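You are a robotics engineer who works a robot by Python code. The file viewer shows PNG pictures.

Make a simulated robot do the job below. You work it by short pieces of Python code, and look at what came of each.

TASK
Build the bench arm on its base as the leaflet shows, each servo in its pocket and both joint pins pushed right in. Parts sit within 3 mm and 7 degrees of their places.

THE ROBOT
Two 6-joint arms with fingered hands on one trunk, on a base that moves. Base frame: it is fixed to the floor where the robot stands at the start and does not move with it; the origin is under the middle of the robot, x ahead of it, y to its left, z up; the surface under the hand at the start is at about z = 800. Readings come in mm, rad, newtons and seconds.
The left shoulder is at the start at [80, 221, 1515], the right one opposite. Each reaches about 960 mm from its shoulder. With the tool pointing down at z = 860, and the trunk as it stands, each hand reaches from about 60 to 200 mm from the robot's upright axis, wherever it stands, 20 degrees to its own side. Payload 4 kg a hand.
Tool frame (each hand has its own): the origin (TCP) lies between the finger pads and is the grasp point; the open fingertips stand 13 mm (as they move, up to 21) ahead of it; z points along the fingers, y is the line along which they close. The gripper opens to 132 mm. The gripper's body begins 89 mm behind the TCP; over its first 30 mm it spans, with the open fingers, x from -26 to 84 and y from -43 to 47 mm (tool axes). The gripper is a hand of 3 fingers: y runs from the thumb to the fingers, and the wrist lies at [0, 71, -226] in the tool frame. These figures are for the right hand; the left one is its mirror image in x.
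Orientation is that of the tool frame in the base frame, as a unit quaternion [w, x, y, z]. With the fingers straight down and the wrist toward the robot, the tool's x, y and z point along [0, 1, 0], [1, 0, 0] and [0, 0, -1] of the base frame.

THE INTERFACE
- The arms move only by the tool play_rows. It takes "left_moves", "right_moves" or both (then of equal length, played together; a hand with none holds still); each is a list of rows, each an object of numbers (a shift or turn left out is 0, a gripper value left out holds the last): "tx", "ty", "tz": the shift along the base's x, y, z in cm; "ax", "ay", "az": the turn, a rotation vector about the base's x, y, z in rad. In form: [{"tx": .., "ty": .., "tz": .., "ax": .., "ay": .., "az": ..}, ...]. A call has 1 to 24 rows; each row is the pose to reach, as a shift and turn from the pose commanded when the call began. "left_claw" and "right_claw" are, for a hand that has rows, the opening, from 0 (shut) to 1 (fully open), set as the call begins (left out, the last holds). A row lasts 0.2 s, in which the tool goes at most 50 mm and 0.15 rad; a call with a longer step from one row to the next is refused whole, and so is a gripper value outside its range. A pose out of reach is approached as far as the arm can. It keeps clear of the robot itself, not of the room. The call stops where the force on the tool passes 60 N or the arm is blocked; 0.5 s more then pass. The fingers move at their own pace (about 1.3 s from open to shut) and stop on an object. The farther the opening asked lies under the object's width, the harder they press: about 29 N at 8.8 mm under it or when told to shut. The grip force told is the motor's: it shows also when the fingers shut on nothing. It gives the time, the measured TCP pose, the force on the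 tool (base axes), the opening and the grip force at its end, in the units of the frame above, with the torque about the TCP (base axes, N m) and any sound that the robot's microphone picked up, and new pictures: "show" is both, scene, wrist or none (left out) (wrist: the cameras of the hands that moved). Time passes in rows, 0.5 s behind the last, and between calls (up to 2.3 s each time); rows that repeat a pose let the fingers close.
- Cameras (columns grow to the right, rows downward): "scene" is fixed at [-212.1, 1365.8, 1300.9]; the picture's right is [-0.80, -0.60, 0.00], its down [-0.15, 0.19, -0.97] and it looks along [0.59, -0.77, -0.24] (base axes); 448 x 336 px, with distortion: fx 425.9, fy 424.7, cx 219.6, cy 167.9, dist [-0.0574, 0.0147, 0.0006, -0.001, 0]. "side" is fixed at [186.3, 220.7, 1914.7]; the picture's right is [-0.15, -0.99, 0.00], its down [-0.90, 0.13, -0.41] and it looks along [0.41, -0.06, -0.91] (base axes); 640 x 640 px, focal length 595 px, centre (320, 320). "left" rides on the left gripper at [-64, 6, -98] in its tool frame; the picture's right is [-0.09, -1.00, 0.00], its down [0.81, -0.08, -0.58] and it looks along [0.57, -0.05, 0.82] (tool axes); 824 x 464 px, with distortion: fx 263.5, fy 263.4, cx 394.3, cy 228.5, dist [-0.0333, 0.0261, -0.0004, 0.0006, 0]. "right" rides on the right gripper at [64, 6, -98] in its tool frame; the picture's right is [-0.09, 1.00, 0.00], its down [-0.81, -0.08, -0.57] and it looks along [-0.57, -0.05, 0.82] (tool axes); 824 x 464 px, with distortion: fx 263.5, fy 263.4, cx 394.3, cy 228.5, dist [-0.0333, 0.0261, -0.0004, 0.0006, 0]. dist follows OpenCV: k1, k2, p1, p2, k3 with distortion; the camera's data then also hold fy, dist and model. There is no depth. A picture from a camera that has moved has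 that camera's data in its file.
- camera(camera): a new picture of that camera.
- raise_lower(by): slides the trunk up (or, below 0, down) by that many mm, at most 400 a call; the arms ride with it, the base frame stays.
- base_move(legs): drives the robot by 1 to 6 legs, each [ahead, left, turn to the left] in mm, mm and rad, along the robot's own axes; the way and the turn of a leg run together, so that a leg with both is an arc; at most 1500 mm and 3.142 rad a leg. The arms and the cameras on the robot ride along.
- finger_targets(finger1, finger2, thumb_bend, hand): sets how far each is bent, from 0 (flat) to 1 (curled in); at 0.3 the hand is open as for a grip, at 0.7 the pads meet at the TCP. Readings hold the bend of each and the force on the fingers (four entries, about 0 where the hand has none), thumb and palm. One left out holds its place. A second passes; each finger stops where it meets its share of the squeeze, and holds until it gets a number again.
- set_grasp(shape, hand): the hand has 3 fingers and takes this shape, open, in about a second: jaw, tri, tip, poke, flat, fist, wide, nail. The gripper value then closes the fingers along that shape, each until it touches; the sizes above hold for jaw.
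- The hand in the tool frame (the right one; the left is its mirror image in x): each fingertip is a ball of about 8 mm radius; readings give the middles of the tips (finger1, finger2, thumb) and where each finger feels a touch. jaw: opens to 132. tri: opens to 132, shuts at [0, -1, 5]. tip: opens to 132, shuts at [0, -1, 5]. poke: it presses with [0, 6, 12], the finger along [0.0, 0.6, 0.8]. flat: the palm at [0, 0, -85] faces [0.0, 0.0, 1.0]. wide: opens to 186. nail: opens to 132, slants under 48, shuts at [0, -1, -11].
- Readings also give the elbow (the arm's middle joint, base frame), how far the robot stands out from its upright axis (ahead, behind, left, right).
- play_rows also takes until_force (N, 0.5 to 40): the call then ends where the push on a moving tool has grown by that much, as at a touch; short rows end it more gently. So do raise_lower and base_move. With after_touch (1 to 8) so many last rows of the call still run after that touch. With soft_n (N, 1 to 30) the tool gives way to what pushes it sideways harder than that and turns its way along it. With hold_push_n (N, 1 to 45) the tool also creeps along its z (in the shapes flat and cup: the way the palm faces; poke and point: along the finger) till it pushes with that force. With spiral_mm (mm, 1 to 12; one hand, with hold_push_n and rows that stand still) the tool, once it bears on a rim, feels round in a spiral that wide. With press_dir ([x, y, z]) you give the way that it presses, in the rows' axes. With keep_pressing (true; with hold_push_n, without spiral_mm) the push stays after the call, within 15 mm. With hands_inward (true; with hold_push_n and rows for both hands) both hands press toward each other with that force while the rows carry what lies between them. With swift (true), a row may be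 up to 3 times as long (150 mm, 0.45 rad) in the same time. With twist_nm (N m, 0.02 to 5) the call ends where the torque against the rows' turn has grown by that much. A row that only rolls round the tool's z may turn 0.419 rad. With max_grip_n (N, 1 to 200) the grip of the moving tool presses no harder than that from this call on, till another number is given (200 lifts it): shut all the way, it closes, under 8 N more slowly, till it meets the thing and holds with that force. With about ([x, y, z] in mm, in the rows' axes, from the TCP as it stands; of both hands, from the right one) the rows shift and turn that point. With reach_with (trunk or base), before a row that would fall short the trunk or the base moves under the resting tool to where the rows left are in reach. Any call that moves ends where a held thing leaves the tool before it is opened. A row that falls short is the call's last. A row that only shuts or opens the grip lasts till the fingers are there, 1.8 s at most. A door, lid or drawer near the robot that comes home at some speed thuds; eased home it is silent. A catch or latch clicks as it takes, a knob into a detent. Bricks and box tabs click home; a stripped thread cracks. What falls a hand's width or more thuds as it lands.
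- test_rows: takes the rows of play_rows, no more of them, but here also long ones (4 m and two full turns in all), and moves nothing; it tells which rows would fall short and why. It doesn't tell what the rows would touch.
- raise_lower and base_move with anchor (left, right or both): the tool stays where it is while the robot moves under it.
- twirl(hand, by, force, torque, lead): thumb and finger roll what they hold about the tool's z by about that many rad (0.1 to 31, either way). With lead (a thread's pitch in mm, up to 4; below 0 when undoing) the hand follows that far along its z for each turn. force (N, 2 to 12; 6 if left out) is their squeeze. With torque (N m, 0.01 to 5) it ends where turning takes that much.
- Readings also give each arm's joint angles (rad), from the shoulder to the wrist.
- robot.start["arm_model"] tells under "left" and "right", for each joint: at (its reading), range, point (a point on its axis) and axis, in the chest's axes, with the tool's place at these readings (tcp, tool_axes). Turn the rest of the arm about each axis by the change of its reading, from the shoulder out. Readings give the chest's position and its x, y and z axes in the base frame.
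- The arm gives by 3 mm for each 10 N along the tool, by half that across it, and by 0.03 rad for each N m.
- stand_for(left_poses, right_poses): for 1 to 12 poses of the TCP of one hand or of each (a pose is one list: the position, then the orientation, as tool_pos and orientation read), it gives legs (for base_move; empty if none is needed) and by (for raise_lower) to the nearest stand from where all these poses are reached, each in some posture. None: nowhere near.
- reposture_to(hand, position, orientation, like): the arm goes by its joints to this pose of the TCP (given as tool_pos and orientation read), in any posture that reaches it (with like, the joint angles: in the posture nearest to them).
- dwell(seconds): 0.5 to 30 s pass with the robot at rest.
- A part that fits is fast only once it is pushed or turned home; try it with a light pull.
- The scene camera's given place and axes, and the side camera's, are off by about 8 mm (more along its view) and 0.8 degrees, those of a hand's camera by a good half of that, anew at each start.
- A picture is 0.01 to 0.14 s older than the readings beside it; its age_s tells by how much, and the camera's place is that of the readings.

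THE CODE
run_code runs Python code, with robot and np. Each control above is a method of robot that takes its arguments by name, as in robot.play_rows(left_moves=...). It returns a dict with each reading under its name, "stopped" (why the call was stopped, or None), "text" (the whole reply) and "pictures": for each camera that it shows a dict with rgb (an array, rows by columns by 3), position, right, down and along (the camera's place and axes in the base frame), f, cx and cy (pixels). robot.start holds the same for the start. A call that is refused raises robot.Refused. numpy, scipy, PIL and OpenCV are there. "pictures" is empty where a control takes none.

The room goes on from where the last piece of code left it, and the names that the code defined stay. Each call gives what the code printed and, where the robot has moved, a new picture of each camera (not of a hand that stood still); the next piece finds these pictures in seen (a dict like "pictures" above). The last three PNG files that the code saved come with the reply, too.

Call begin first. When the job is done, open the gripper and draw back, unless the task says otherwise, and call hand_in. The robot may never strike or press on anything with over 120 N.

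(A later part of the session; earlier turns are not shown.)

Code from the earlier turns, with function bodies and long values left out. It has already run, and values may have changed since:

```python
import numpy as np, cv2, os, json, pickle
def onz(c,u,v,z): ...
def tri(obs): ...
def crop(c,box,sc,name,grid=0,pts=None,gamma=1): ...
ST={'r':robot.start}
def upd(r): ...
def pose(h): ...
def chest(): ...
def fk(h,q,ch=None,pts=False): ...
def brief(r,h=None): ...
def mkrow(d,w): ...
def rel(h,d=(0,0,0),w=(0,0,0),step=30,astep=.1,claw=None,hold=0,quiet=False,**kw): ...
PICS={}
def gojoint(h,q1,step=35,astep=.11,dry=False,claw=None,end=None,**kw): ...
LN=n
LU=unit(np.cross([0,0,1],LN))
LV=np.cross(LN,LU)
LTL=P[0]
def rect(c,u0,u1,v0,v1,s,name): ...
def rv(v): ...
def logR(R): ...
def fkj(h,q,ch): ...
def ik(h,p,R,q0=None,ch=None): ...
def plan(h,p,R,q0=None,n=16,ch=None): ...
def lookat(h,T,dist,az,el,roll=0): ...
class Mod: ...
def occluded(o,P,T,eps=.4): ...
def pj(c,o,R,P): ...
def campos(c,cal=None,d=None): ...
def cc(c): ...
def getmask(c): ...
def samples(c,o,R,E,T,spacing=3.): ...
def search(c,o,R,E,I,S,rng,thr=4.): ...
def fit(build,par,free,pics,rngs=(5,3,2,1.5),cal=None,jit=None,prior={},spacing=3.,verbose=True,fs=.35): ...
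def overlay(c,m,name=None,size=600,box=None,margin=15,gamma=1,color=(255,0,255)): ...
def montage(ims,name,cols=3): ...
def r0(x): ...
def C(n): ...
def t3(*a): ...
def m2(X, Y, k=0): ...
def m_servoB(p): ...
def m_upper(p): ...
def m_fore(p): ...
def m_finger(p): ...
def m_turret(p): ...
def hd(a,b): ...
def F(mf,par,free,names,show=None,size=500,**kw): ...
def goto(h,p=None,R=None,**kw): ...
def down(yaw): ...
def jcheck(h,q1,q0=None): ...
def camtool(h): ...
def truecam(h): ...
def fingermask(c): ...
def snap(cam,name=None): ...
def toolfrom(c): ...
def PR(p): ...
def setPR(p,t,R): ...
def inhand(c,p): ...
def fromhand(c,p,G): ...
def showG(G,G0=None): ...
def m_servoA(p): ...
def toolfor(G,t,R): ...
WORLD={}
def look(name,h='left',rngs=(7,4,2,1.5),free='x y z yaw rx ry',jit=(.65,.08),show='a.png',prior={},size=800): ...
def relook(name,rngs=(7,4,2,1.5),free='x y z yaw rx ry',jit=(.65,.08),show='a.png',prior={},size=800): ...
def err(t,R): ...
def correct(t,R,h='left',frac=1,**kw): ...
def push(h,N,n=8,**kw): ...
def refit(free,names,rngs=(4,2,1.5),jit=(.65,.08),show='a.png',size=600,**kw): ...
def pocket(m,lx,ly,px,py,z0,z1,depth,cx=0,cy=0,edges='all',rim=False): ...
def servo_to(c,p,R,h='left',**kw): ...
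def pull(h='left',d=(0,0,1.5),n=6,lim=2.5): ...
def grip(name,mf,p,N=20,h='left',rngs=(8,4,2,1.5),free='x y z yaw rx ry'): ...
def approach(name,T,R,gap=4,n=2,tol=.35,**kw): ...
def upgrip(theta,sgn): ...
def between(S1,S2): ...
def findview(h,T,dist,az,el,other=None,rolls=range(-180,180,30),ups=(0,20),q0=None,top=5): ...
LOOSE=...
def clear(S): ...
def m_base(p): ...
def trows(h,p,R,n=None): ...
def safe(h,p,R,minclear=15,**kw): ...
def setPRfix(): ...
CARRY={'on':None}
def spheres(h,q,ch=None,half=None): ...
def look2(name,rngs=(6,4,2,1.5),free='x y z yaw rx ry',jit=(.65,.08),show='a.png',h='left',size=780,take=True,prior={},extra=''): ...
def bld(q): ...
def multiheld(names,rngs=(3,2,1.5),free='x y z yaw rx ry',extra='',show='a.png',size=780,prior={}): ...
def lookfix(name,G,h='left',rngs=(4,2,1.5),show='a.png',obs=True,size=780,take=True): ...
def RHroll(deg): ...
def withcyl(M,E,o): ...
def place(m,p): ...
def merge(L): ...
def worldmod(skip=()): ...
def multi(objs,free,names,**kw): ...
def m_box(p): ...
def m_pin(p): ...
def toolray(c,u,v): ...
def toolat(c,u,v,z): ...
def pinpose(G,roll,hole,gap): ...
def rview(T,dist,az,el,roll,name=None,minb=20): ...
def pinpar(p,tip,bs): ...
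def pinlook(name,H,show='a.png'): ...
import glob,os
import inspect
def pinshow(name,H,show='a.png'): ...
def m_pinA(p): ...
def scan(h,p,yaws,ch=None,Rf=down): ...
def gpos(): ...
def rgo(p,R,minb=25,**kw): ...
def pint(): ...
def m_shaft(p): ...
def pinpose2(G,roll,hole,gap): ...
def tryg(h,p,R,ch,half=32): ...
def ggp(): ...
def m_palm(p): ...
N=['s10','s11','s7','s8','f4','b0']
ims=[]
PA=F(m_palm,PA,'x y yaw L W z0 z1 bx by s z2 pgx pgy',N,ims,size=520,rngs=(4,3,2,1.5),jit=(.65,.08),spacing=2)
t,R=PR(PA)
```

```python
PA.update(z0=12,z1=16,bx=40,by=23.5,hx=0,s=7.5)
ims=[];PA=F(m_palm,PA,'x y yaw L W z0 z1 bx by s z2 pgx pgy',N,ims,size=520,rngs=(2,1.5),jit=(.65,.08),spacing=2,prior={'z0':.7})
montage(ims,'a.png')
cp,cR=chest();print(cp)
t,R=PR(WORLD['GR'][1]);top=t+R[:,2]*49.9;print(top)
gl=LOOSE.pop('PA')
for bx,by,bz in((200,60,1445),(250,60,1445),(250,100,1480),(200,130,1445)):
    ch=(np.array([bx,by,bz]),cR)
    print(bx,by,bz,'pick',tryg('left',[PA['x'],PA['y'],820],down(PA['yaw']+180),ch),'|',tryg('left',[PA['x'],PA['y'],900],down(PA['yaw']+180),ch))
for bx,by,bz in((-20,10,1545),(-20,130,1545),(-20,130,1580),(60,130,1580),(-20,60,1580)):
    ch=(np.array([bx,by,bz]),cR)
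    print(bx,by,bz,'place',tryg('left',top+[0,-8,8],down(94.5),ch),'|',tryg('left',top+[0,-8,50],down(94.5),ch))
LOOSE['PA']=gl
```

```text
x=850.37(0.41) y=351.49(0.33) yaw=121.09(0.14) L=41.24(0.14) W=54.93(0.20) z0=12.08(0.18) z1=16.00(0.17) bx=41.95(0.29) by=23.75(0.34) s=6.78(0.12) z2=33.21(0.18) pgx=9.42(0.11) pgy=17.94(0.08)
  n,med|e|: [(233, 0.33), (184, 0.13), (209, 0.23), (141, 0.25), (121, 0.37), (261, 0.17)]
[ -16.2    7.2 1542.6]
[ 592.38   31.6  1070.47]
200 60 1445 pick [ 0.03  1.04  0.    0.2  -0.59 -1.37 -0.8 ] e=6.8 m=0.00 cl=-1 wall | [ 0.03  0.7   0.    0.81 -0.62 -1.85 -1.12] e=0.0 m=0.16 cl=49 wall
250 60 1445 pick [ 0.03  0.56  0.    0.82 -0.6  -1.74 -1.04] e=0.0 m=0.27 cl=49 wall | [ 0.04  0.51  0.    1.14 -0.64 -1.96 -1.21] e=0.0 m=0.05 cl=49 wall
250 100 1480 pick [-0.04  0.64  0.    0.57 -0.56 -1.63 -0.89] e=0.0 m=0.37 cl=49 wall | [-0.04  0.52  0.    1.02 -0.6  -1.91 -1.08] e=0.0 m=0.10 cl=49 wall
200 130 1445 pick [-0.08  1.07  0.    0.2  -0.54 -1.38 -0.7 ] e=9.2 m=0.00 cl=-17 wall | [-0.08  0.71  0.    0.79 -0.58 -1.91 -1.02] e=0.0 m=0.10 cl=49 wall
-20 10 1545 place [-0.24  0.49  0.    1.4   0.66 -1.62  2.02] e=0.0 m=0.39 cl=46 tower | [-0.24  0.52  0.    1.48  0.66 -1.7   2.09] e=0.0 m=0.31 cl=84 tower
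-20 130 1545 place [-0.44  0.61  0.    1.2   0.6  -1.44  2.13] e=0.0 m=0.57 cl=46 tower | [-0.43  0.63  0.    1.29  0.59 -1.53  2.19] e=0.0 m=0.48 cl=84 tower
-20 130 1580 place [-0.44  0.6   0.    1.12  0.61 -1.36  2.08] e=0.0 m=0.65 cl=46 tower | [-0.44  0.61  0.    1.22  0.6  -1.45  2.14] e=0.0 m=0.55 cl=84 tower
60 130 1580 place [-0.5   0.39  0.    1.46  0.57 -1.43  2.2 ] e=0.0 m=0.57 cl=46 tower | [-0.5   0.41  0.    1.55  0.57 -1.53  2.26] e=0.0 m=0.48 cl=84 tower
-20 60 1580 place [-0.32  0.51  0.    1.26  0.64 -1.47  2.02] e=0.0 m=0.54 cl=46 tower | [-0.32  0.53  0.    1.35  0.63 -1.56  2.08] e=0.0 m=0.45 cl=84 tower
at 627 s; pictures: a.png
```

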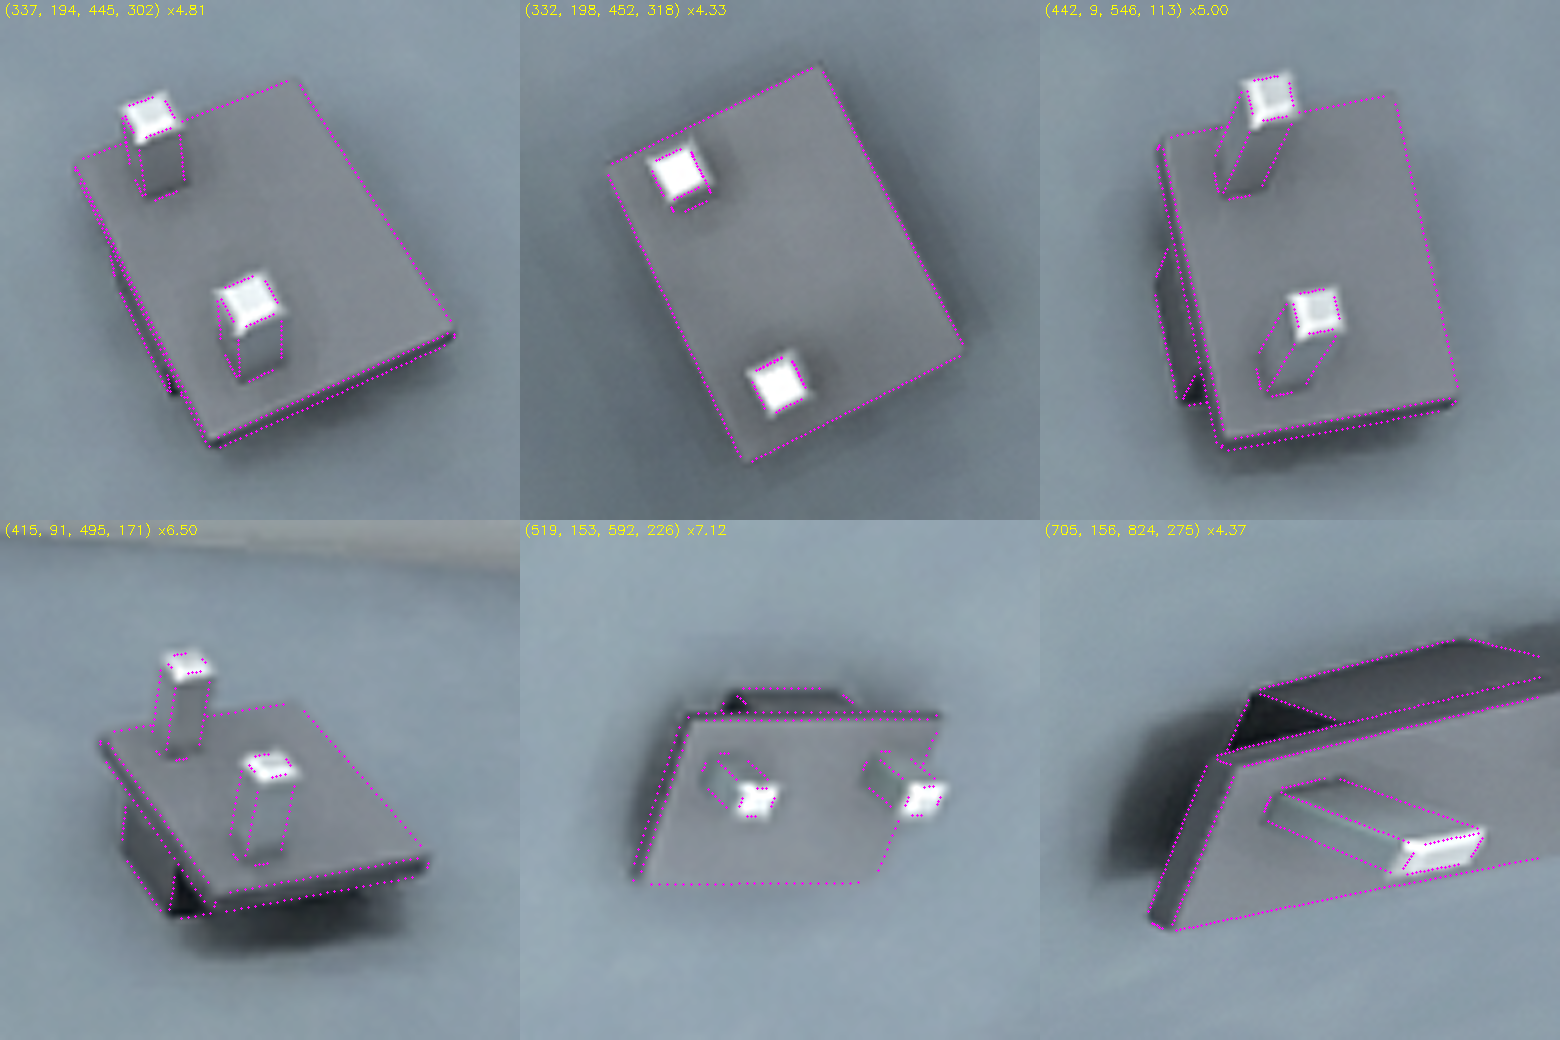

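```python
montage([crop(C('b7'),(280,220,440,380),4,None,grid=20,gamma=.5),crop(C('f10'),(90,0,250,160),4,None,grid=20,gamma=.5)],'a.png')
S=snap('side','side9');c=C('side9')
for u,v in((66,529),(300,475),(520,418)): print('edge',onz(c,u,v,801))
for u,v in((150,515),(185,525),(500,440),(535,440)): print('leg foot',onz(c,u,v,0))
```

```text
edge [348.55 651.86 801.  ]
edge [380.3  228.83 801.  ]
edge [ 424.09 -201.7   801.  ]
leg foot [468.4  707.39   0.  ]
leg foot [423.16 602.5    0.  ]
leg foot [ 534.24 -420.72    0.  ]
leg foot [ 517.46 -532.8     0.  ]
at 627 s; pictures: a.png
```

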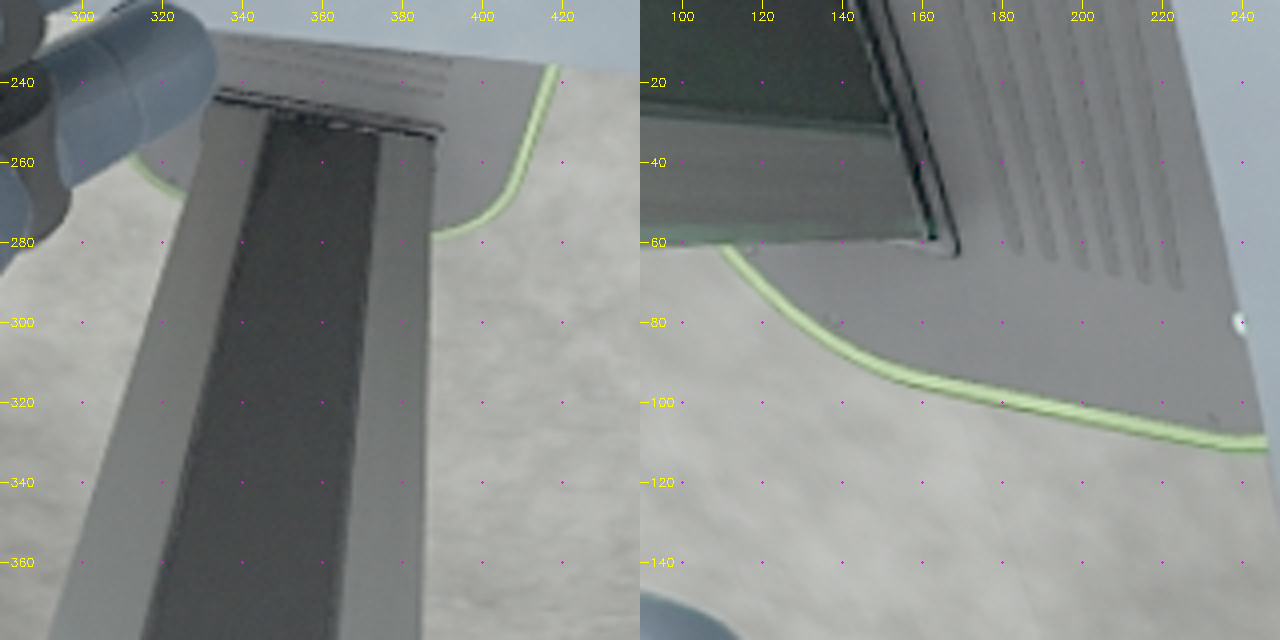

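```python
P,e=tri([(C('b7'),388,254),(C('f10'),163,59)]);print('column front right foot',P,e,'base at',(-17.8,127.6))
for u,v in((400,550),(440,549),(475,556),(497,575)): print('base rim',onz(C('side9'),u,v,P[2]))
print(ST['r']['stands out'],ST['r']['robot x, y, heading'])
sc=snap('scene','scene9');crop(sc,(150,150,448,336),4,'a.png',gamma=.6);pass
```

```text
column front right foot [-45.32  15.12 316.42] [array([-0.1, -0.1]), array([-0.1,  0.2])] base at (-17.8, 127.6)
base rim [244.36   8.91 316.42]
base rim [231.79 -90.94 316.42]
base rim [ 202.85 -173.74  316.42]
base rim [ 152.3  -216.39  316.42]
[664.0, 290.0, 314.0, 294.0] [-22.4, 8.7, -0.012]
at 627 s; pictures: a.png
```

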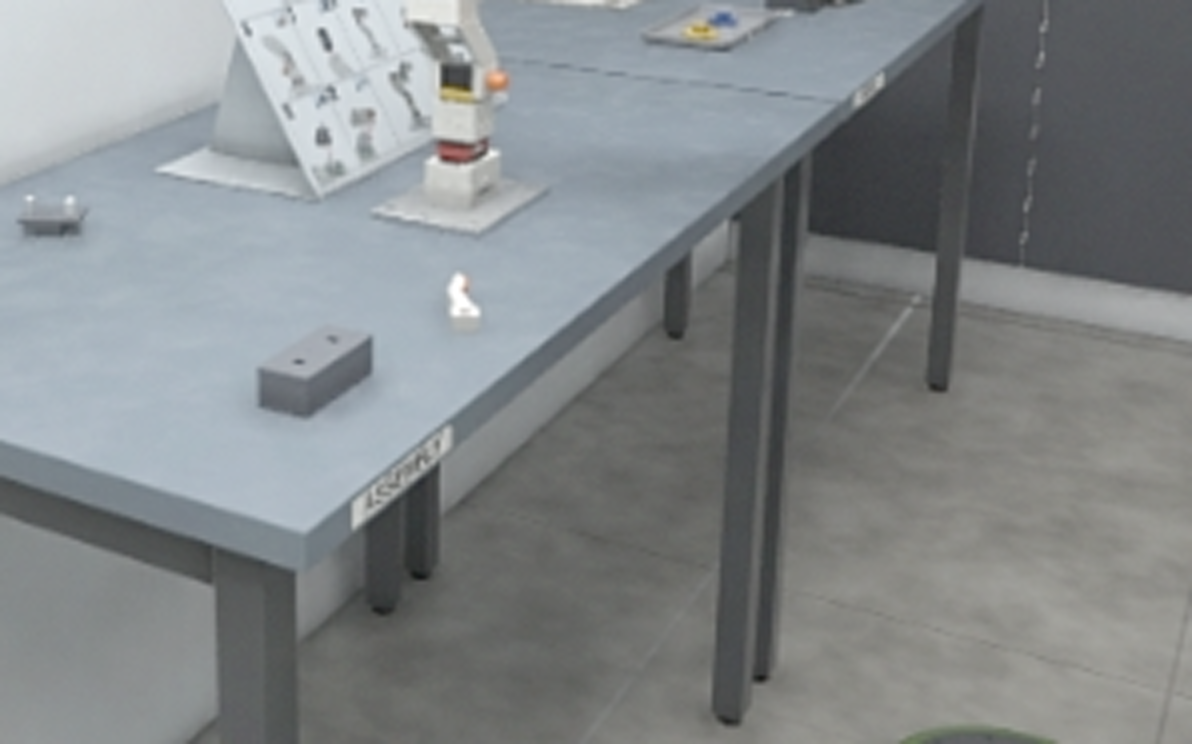

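```python
p,R=pose('right')
for tgt in([300,-330,1100],[280,-300,1120],[250,-350,1150],[320,-380,1150]):
    print(tgt,plan('right',np.array(tgt,float),R))
safe('left',np.array([570,60,1135.]),down(186),step=15,claw=.5)
safe('left',np.array([520,280,1110.]),down(215),step=25)
safe('left',np.array([510,300,1000.]),down(262),step=25)
print(ST['r']['left_joint angles'])
```

```text
[300, -330, 1100] (array([ 1.36, -0.11,  0.  ,  1.44,  1.92, -2.01,  0.74]), {'err': 182.2, 'margin': 0.0, 'j5': np.float64(1.46), 'dj': np.float64(0.1), 'clear': (95, 'tower')})
[280, -300, 1120] (array([ 1.42, -0.21,  0.  ,  1.58,  2.01, -2.01,  0.86]), {'err': 191.9, 'margin': 0.0, 'j5': np.float64(1.45), 'dj': np.float64(0.11), 'clear': (94, 'tower')})
[250, -350, 1150] (array([ 1.53, -0.09,  0.  ,  1.52,  2.22, -2.01,  1.11]), {'err': 209.0, 'margin': 0.0, 'j5': np.float64(1.46), 'dj': np.float64(0.12), 'clear': (97, 'tower')})
[320, -380, 1150] (array([ 1.29, -0.01,  0.  ,  1.5 ,  2.1 , -2.01,  0.94]), {'err': 140.8, 'margin': 0.0, 'j5': np.float64(1.46), 'dj': np.float64(0.09), 'clear': (97, 'tower')})
t=628.2 stop=None | l p=[569.0, 59.8, 1135.4] F=[-0.2, 0.2, 0.3] T=[-0.03, -0.03, 0.0] w=65.3 g=0.0
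t=630.8 stop=None | l p=[519.5, 281.9, 1109.3] F=[-0.3, -0.5, -0.1] T=[0.02, -0.02, -0.02] w=65.3 g=0.0
t=633.2 stop=None | l p=[511.0, 301.6, 999.1] F=[-0.1, -0.5, -0.5] T=[0.02, 0.02, -0.03] w=65.3 g=0.0
[0.016, 0.155, 0.0, 1.663, -0.695, -1.663, -1.845]
at 633 s; pictures: scene, left, side
```

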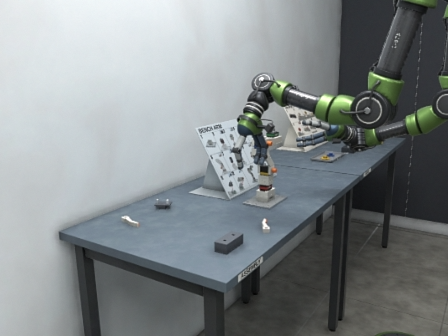

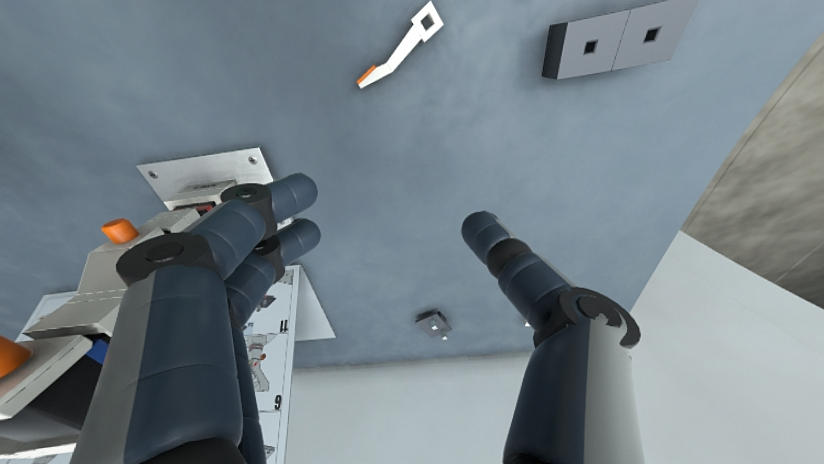

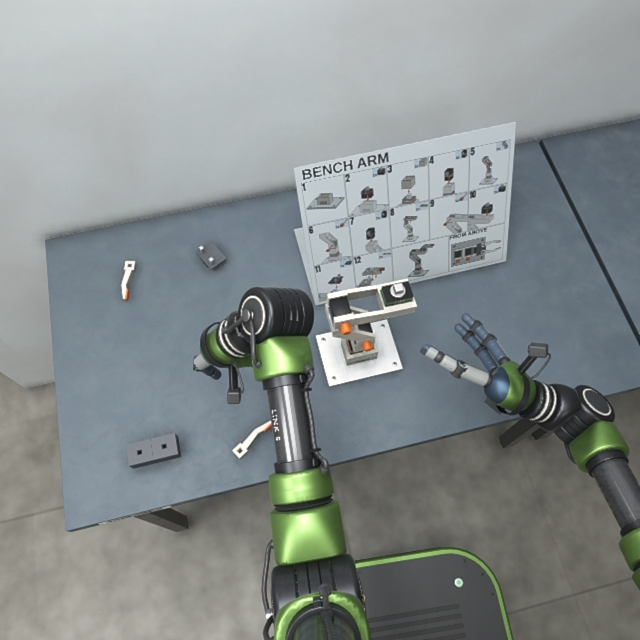

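```python
qR0=np.array(ST['r']['right_joint angles']);qRt=qR0.copy();qRt[0]=1.6
print(qR0,fk('right',qRt,pts=True)[0],fk('right',qRt,pts=True)[2][3:6])
jcheck('right',qRt)
S=[(c+[272,81,-80],r) for c,r in spheres('right',qRt)];print(clear(S))
S=[(c+[272,81,0],r) for c,r in spheres('left',ST['r']['left_joint angles'])];print(clear(S))
gojoint('right',qRt)
print(ST['r']['right_joint angles'])
```

```text
[-0.01 -0.13  0.    1.35  2.06 -1.41  0.09] [ 219.05 -665.39 1049.65] [array([  56.02, -204.41, 1166.3 ]), array([  52.57, -293.59, 1092.51]), array([  43.92, -511.27, 1011.21])]
jpath min [ 219.05 -665.39 1049.65] max [ 534.3   -33.   1051.36] clear 73 tower
(np.float64(71.21129322355932), 'table')
(np.float64(156.60640931342246), 'PA')
t=637.7 stop=None | r p=[222.8, -666.4, 1048.0] F=[-0.6, -0.1, 0.0] T=[0.04, 0.0, 0.0] w=131.8 g=0.1
[1.6, -0.122, 0.0, 1.33, 2.059, -1.414, 0.084]
at 638 s; pictures: scene, right, side
```

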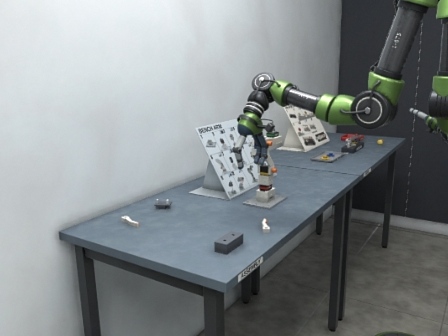

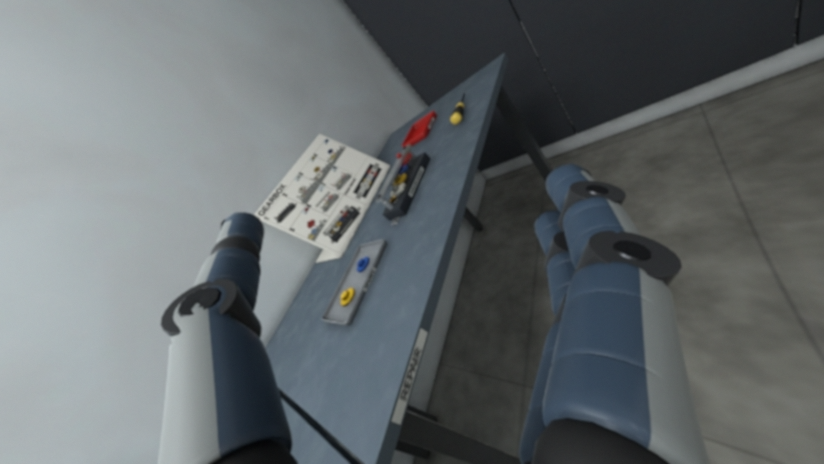

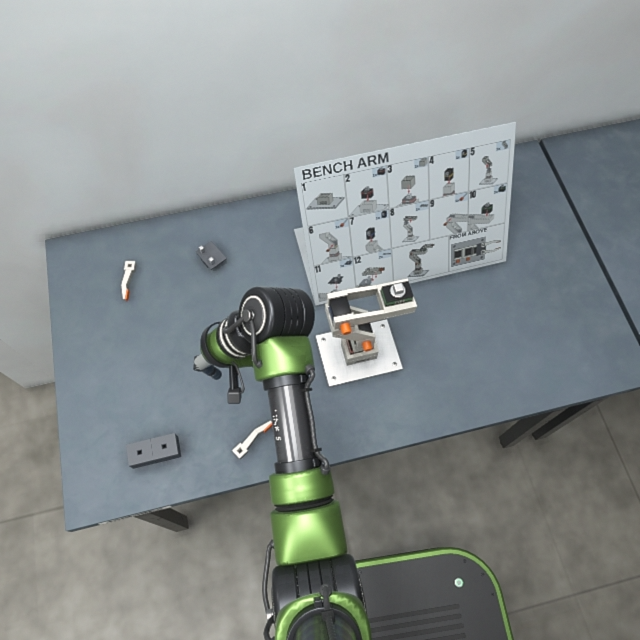

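```python
r=upd(robot.base_move(legs=[[0,75,0],[272,0,0]]));brief(r);print(r['robot x, y, heading'],r['chest position'])
r=upd(robot.raise_lower(by=-70));brief(r);print(r['chest position'])
WORLD['PA']=(m_palm,PA)
RG=down(PA['yaw']+180);LOOSE.pop('PA')
print(plan('left',np.array([PA['x'],PA['y'],870.]),RG))
safe('left',np.array([PA['x'],PA['y'],870.]),RG,step=15,hold=2)
c=snap('left','q0');refit({'PA':'x y yaw'},['q0'],rngs=(8,4,2,1.5),jit=(.3,.05),size=800)
```

```text
t=640.6 stop=None | l p=[781.8, 372.3, 1001.8] F=[0.3, -0.7, 0.2] T=[-0.02, -0.08, 0.0] w=65.4 g=0.0 | r p=[491.4, -594.1, 1048.6] F=[0.1, -0.6, 0.2] T=[0.0, 0.01, 0.01] w=131.8 g=0.1
[252.6, 79.0, -0.013] [253.3, 79.6, 1544.0]
t=641.9 stop=None | l p=[783.5, 371.6, 930.6] F=[-0.6, 0.5, -0.6] T=[0.02, -0.03, 0.04] w=65.4 g=0.0 | r p=[494.3, -593.2, 980.9] F=[-0.1, 0.2, 0.3] T=[0.02, 0.01, -0.02] w=131.8 g=0.0
[254.7, 80.8, 1473.2]
(array([-0.  ,  0.51,  0.  ,  0.96, -0.6 , -1.84, -1.07]), {'err': 0.0, 'margin': 0.17, 'j5': np.float64(1.68), 'dj': np.float64(0.06), 'clear': (49, 'wall')})
t=643.9 stop=None | l p=[850.8, 352.7, 868.0] F=[0.4, -0.5, 0.4] T=[0.0, 0.0, 0.04] w=65.4 g=0.2
PA.x=849.73(0.35) PA.y=351.66(0.34) PA.yaw=121.27(0.25)
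  n,med|e|: [(159, 0.28)]
at 644 s; pictures: scene, right, left, side, a.png
```

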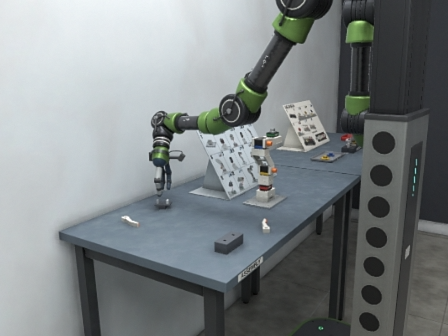

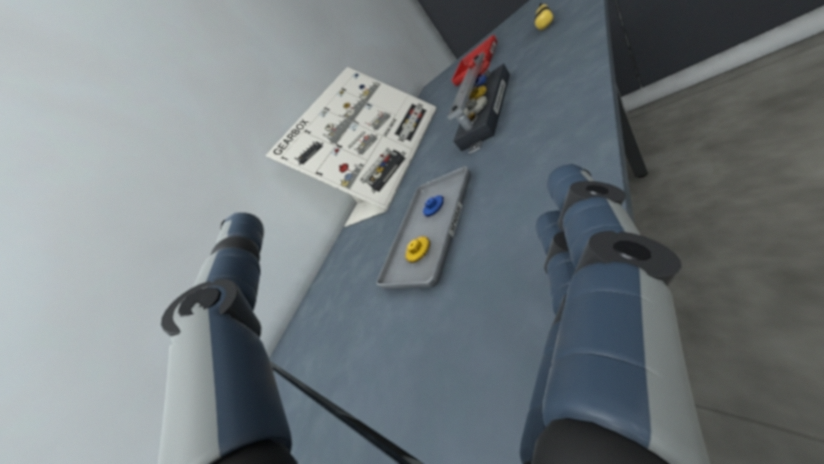

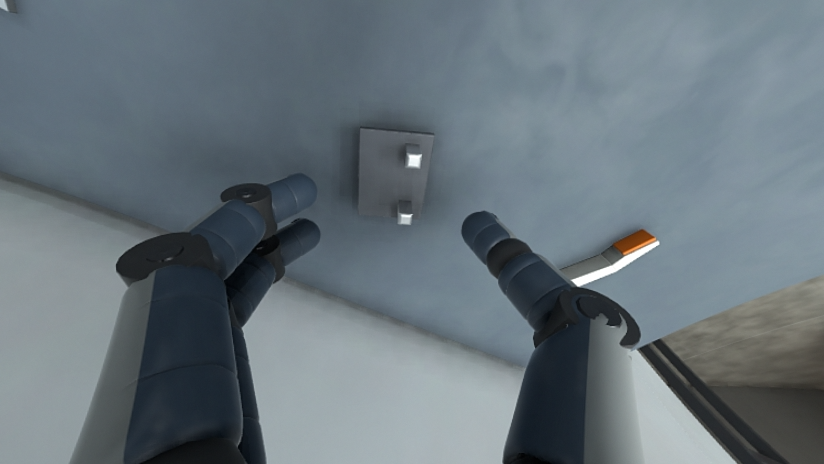

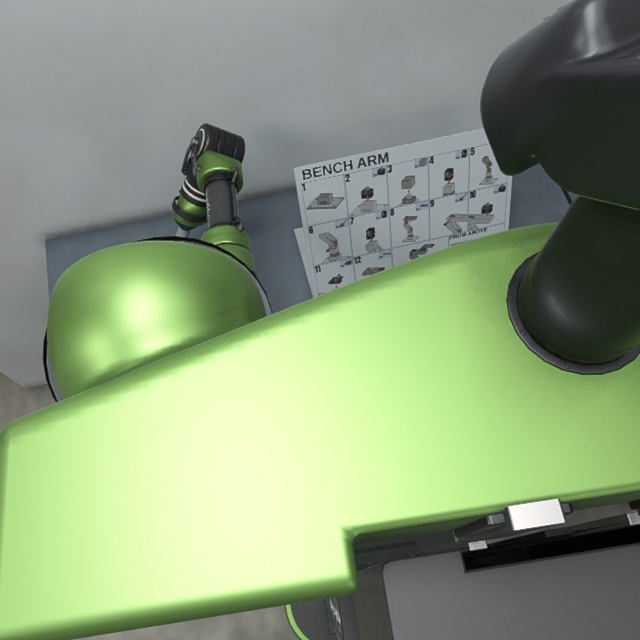

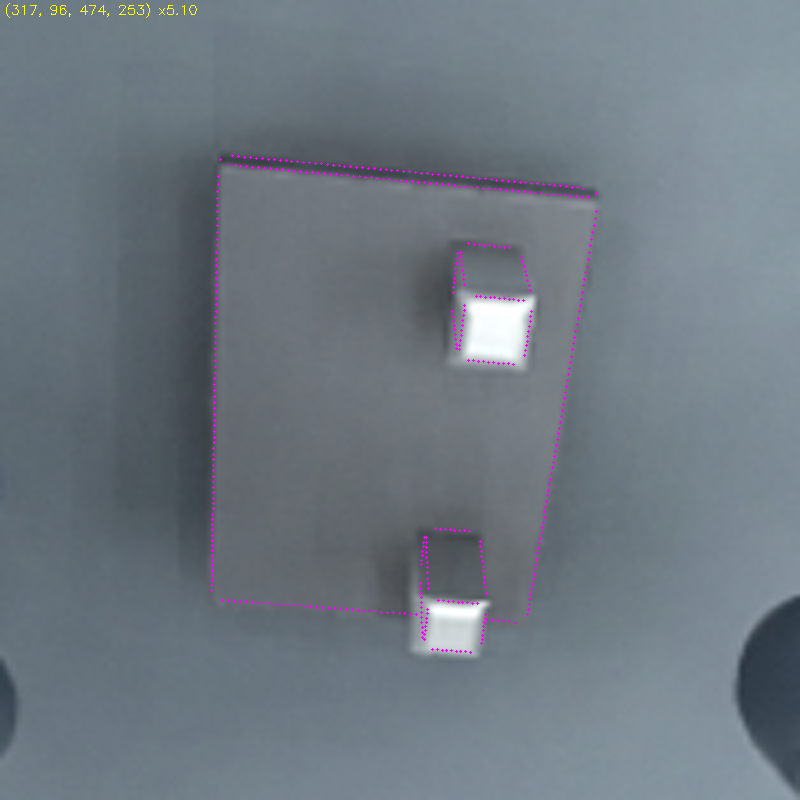

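```python
PA=WORLD['PA'][1]
def pgp(): return np.array([PA['x'],PA['y'],818.8]),down(PA['yaw']+180)
gp,RG=pgp()
servo_to(PICS['q0'],gp+[0,0,18],RG,step=6,hold=2,claw=.41)
c=snap('left','q1');refit({'PA':'x y yaw'},['q1'],rngs=(6,3,1.5),jit=(.6,.05),show=None)
gp,RG=pgp()
servo_to(c,gp,RG,step=2.5,until_force=3,hold=1)
c=snap('left','q2');refit({'PA':'x y yaw'},['q2'],rngs=(6,3,1.5),jit=(.8,.05),size=700)
print(toolfrom(c)[0]-gp,inhand(c,PA)[0],ST['r']['left_fingertips'])
```

```text
t=645.5 stop=None | l p=[848.8, 352.1, 835.4] F=[-0.6, 0.5, -0.3] T=[-0.05, 0.02, -0.02] w=52.8 g=0.0
PA.x=851.04(0.62) PA.y=351.97(0.62) PA.yaw=120.84(0.23)
  n,med|e|: [(189, 0.37)]
t=647.4 stop=None | l p=[849.7, 352.9, 818.6] F=[0.2, -1.0, -0.2] T=[-0.02, -0.01, 0.03] w=52.8 g=0.0
PA.x=850.20(0.81) PA.y=351.17(0.81) PA.yaw=121.22(0.19)
  n,med|e|: [(198, 0.3)]
[-0.2  -0.65  0.4 ] [-0.62 -0.22 18.2 ] [[-12.2, 33.6, 5.0], [12.2, 34.2, 4.1], [-0.2, -35.9, 4.3]]
at 647 s; pictures: scene, left, side, a.png
```

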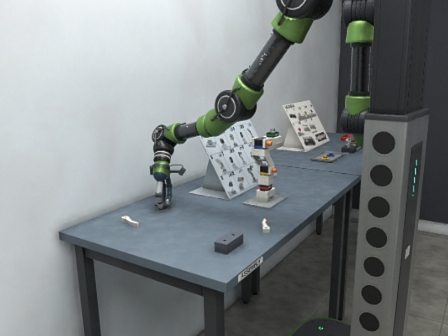

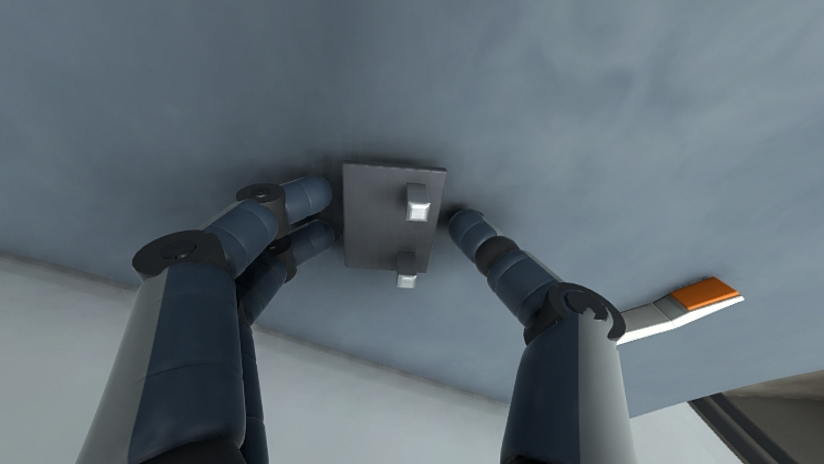

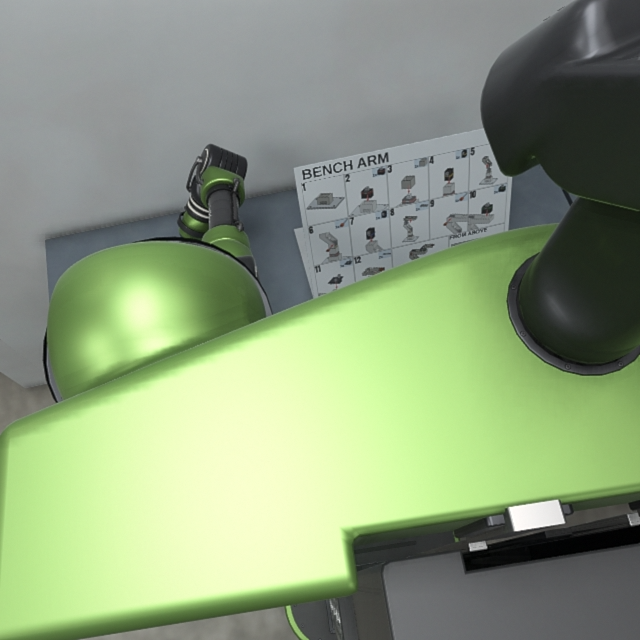

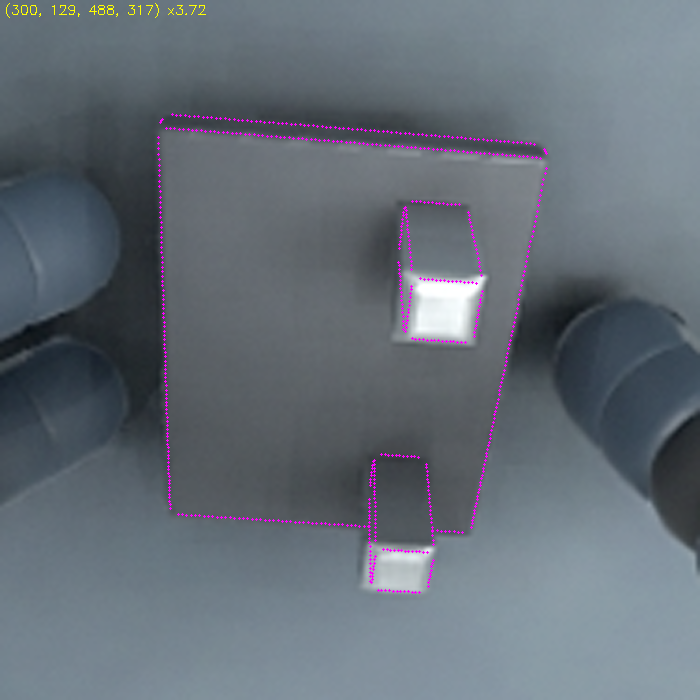

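```python
rel('left',[0,0,-.6],hold=1,quiet=True)
mf,p=WORLD.pop('PA')
p=grip('q3',mf,p,N=20);print(ST['r'].get('left_touch'))
CARRY['on']='left'
rel('left',[0,0,35],step=5,hold=1)
p=look('q4',rngs=(7,4,2,1.5));print(ST['r'].get('left_touch'),ST['r']['left_finger forces'])
```

```text
t=649.8 stop=None | l p=[850.0, 352.7, 818.2] F=[0.1, 0.6, -0.3] T=[0.02, -0.02, -0.04] w=38.0 g=20.6
[[-12.2, 27.2, 4.8], [11.3, 27.3, 4.7], [-0.4, -26.3, 2.4]] [10.5, 9.5, 0.1, 0.0, 20.1, 0.1]
x=851.28(0.69) y=350.73(0.69) z=802.23(0.69) yaw=120.47(0.18) rx=-0.28(0.26) ry=-0.72(0.33)
  n,med|e|: [(175, 0.21)]
in hand t [-0.14  0.32 16.51] change [ 0.7   0.92 -1.23] rot [0.72 0.27 0.75]
  d [-0.  0. -0. -0.  0.  0.] tool [851.23 351.09 818.74] read [850.  352.7 818.2]
[[-12.2, 21.7, 4.2], [11.6, 21.6, 4.8], [0.2, -20.2, 3.2]]
t=651.6 stop=None | l p=[849.1, 352.2, 852.3] F=[-0.4, 0.6, -0.5] T=[0.01, -0.02, -0.05] w=38.0 g=19.9
x=849.21(0.69) y=350.60(0.69) z=837.43(0.69) yaw=121.11(0.17) rx=-0.35(0.22) ry=-2.38(0.32)
  n,med|e|: [(212, 0.26)]
in hand t [-0.3   0.28 16.16] change [-0.16 -0.03 -0.36] rot [ 1.69  0.02 -0.61]
  d [ 0.  0. -0. -0. -0. -0.] tool [849.3  351.01 853.59] read [849.1 352.2 852.3]
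[[-11.6, 21.9, 4.4], [12.1, 22.1, 5.8], [0.2, -19.7, 3.2]] [10.5, 9.6, 0.0, 0.1, 20.2, 0.0]
at 652 s; pictures: scene, left, side, a.png
```

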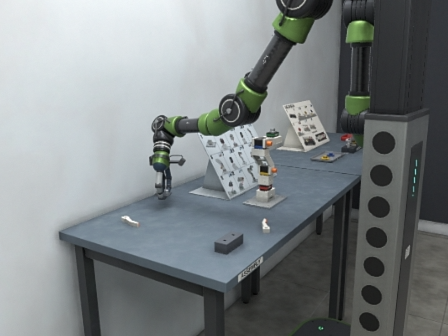

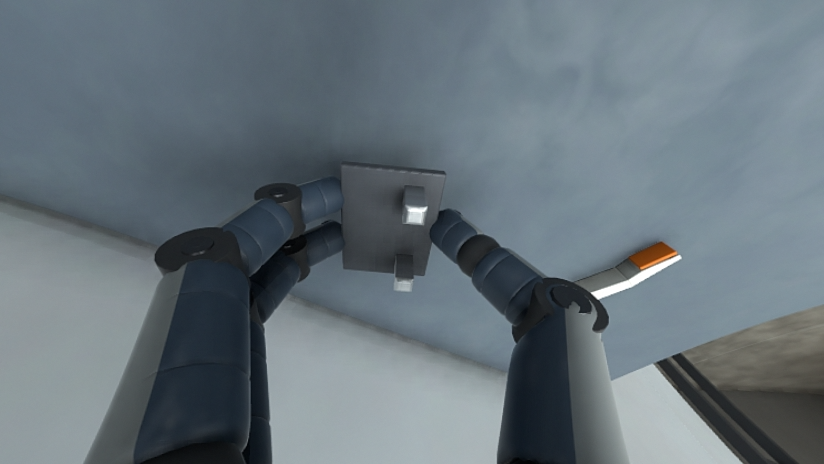

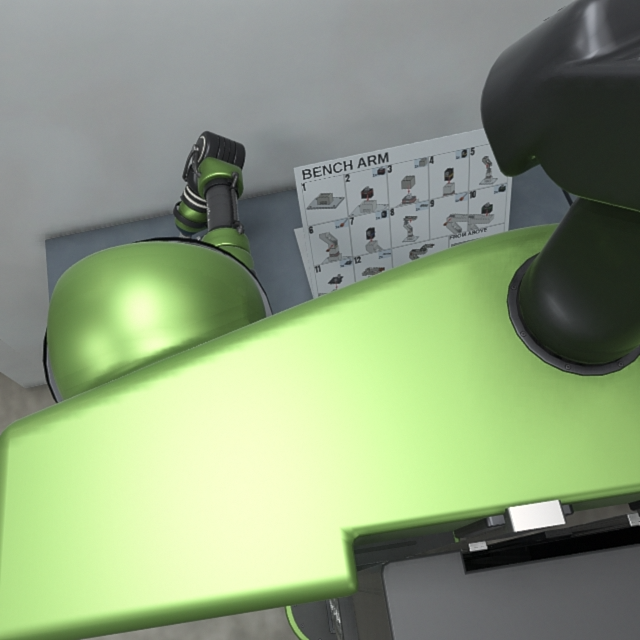

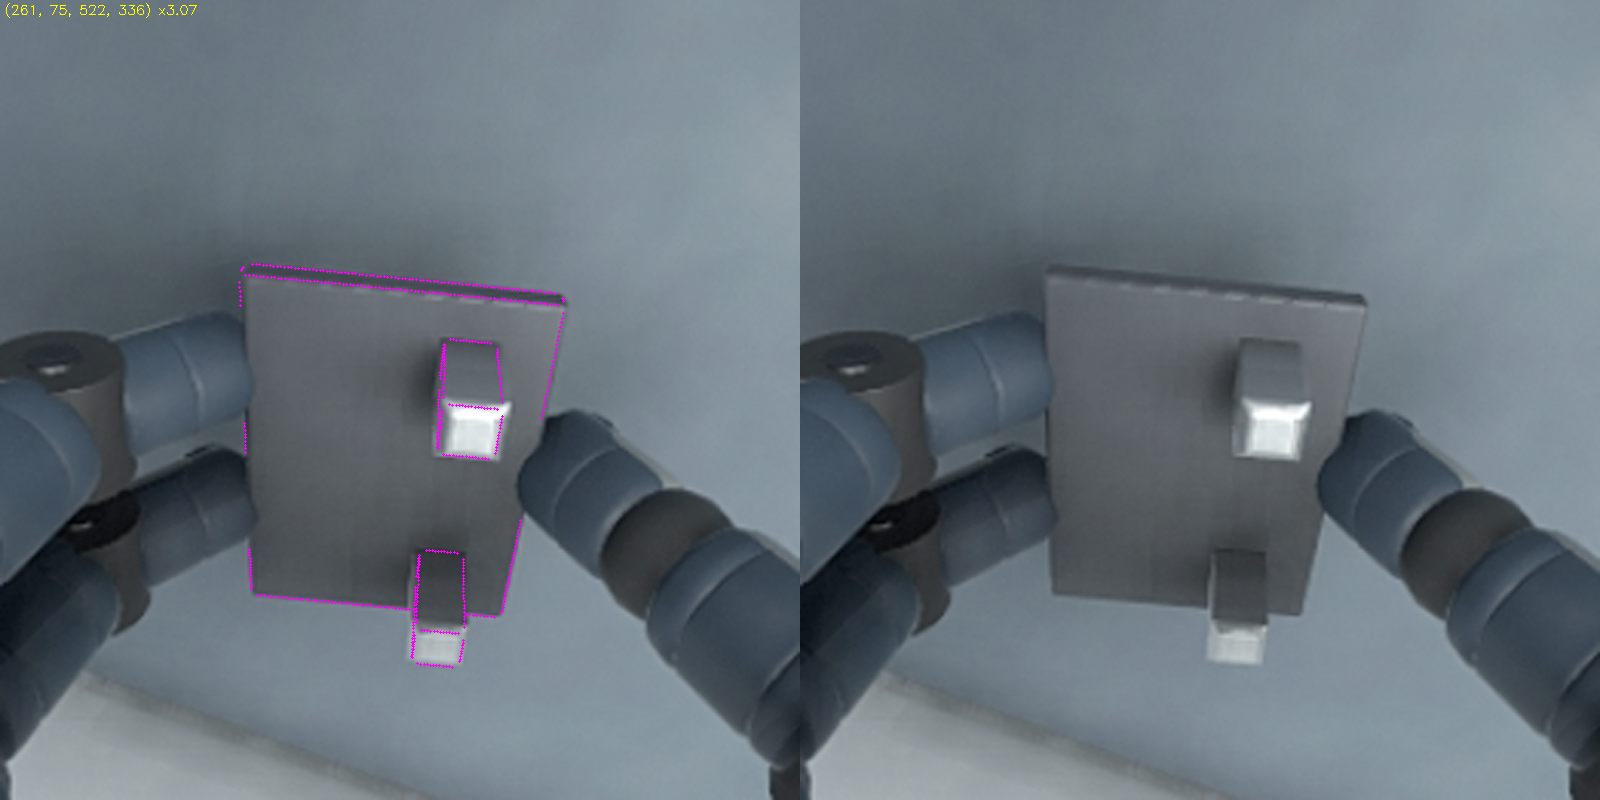

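```python
safe('left',np.array([820,370,900.]),down(285),step=15)
r=upd(robot.raise_lower(by=90));brief(r)
r=upd(robot.base_move(legs=[[-272,0,0],[0,40,0]]));brief(r);print(r['robot x, y, heading'],r['chest position'])
pt=np.array([540,380,1100.]);Rt=down(100)
q1,e,mg=ik('left',pt,Rt,[.2,.3,0,1.5,.7,-1.6,1.8]);print(q1,e,mg)
if jcheck('left',q1)>40: gojoint('left',q1,end=(pt,Rt),step=25,astep=.09)
p=look('q5',rngs=(7,4,2,1.5));print(ST['r'].get('left_touch'),ST['r']['left_finger forces'])
```

```text
t=652.8 stop=None | l p=[819.8, 368.4, 902.1] F=[0.3, -0.4, -1.0] T=[0.01, 0.02, 0.02] w=38.0 g=20.0
t=654.6 stop=None | l p=[819.9, 369.5, 992.1] F=[-0.1, 0.9, -0.4] T=[0.01, -0.03, 0.0] w=38.0 g=20.4 | r p=[495.8, -593.0, 1068.9] F=[0.8, 0.2, -0.5] T=[0.02, -0.03, 0.01] w=131.8 g=0.0
t=657.8 stop=None | l p=[546.5, 417.5, 993.1] F=[-0.4, 0.6, -0.1] T=[0.0, -0.03, 0.01] w=38.0 g=19.7 | r p=[231.5, -548.4, 1068.7] F=[-0.4, 0.5, -0.5] T=[0.0, 0.02, 0.0] w=131.8 g=0.0
[-17.8, 119.6, 0.0] [-15.5, 122.4, 1563.8]
[ 0.23  0.32  0.    1.67  0.76 -1.92  1.81] 8.013090605984443e-05 0.08439385076519867
jpath min [540.   379.99 995.46] max [ 631.69  425.97 1100.  ] clear 154 PIN
t=665.6 stop=None | l p=[539.5, 381.0, 1099.4] F=[0.8, -0.5, -0.8] T=[-0.01, 0.03, 0.0] w=38.0 g=19.7
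x=541.22(0.25) y=381.30(0.26) z=1084.16(0.25) yaw=-79.89(0.13) rx=-0.61(0.32) ry=-3.87(0.25)
  n,med|e|: [(1183, 0.31)]
in hand t [-1.88 -0.47 15.55] change [-1.57 -0.75 -0.61] rot [1.35 0.16 0.59]
  d [ 0.17  0.42 -0.38 -0.04 -0.01  0.07] tool [ 539.32  381.45 1099.72] read [ 539.5  381.  1099.4]
[[-11.7, 21.5, 5.0], [12.2, 21.8, 5.1], [-0.3, -20.0, 3.5]] [9.9, 9.8, 0.0, 0.0, 19.5, 0.0]
at 666 s; pictures: scene, right, left, side, a.png
```

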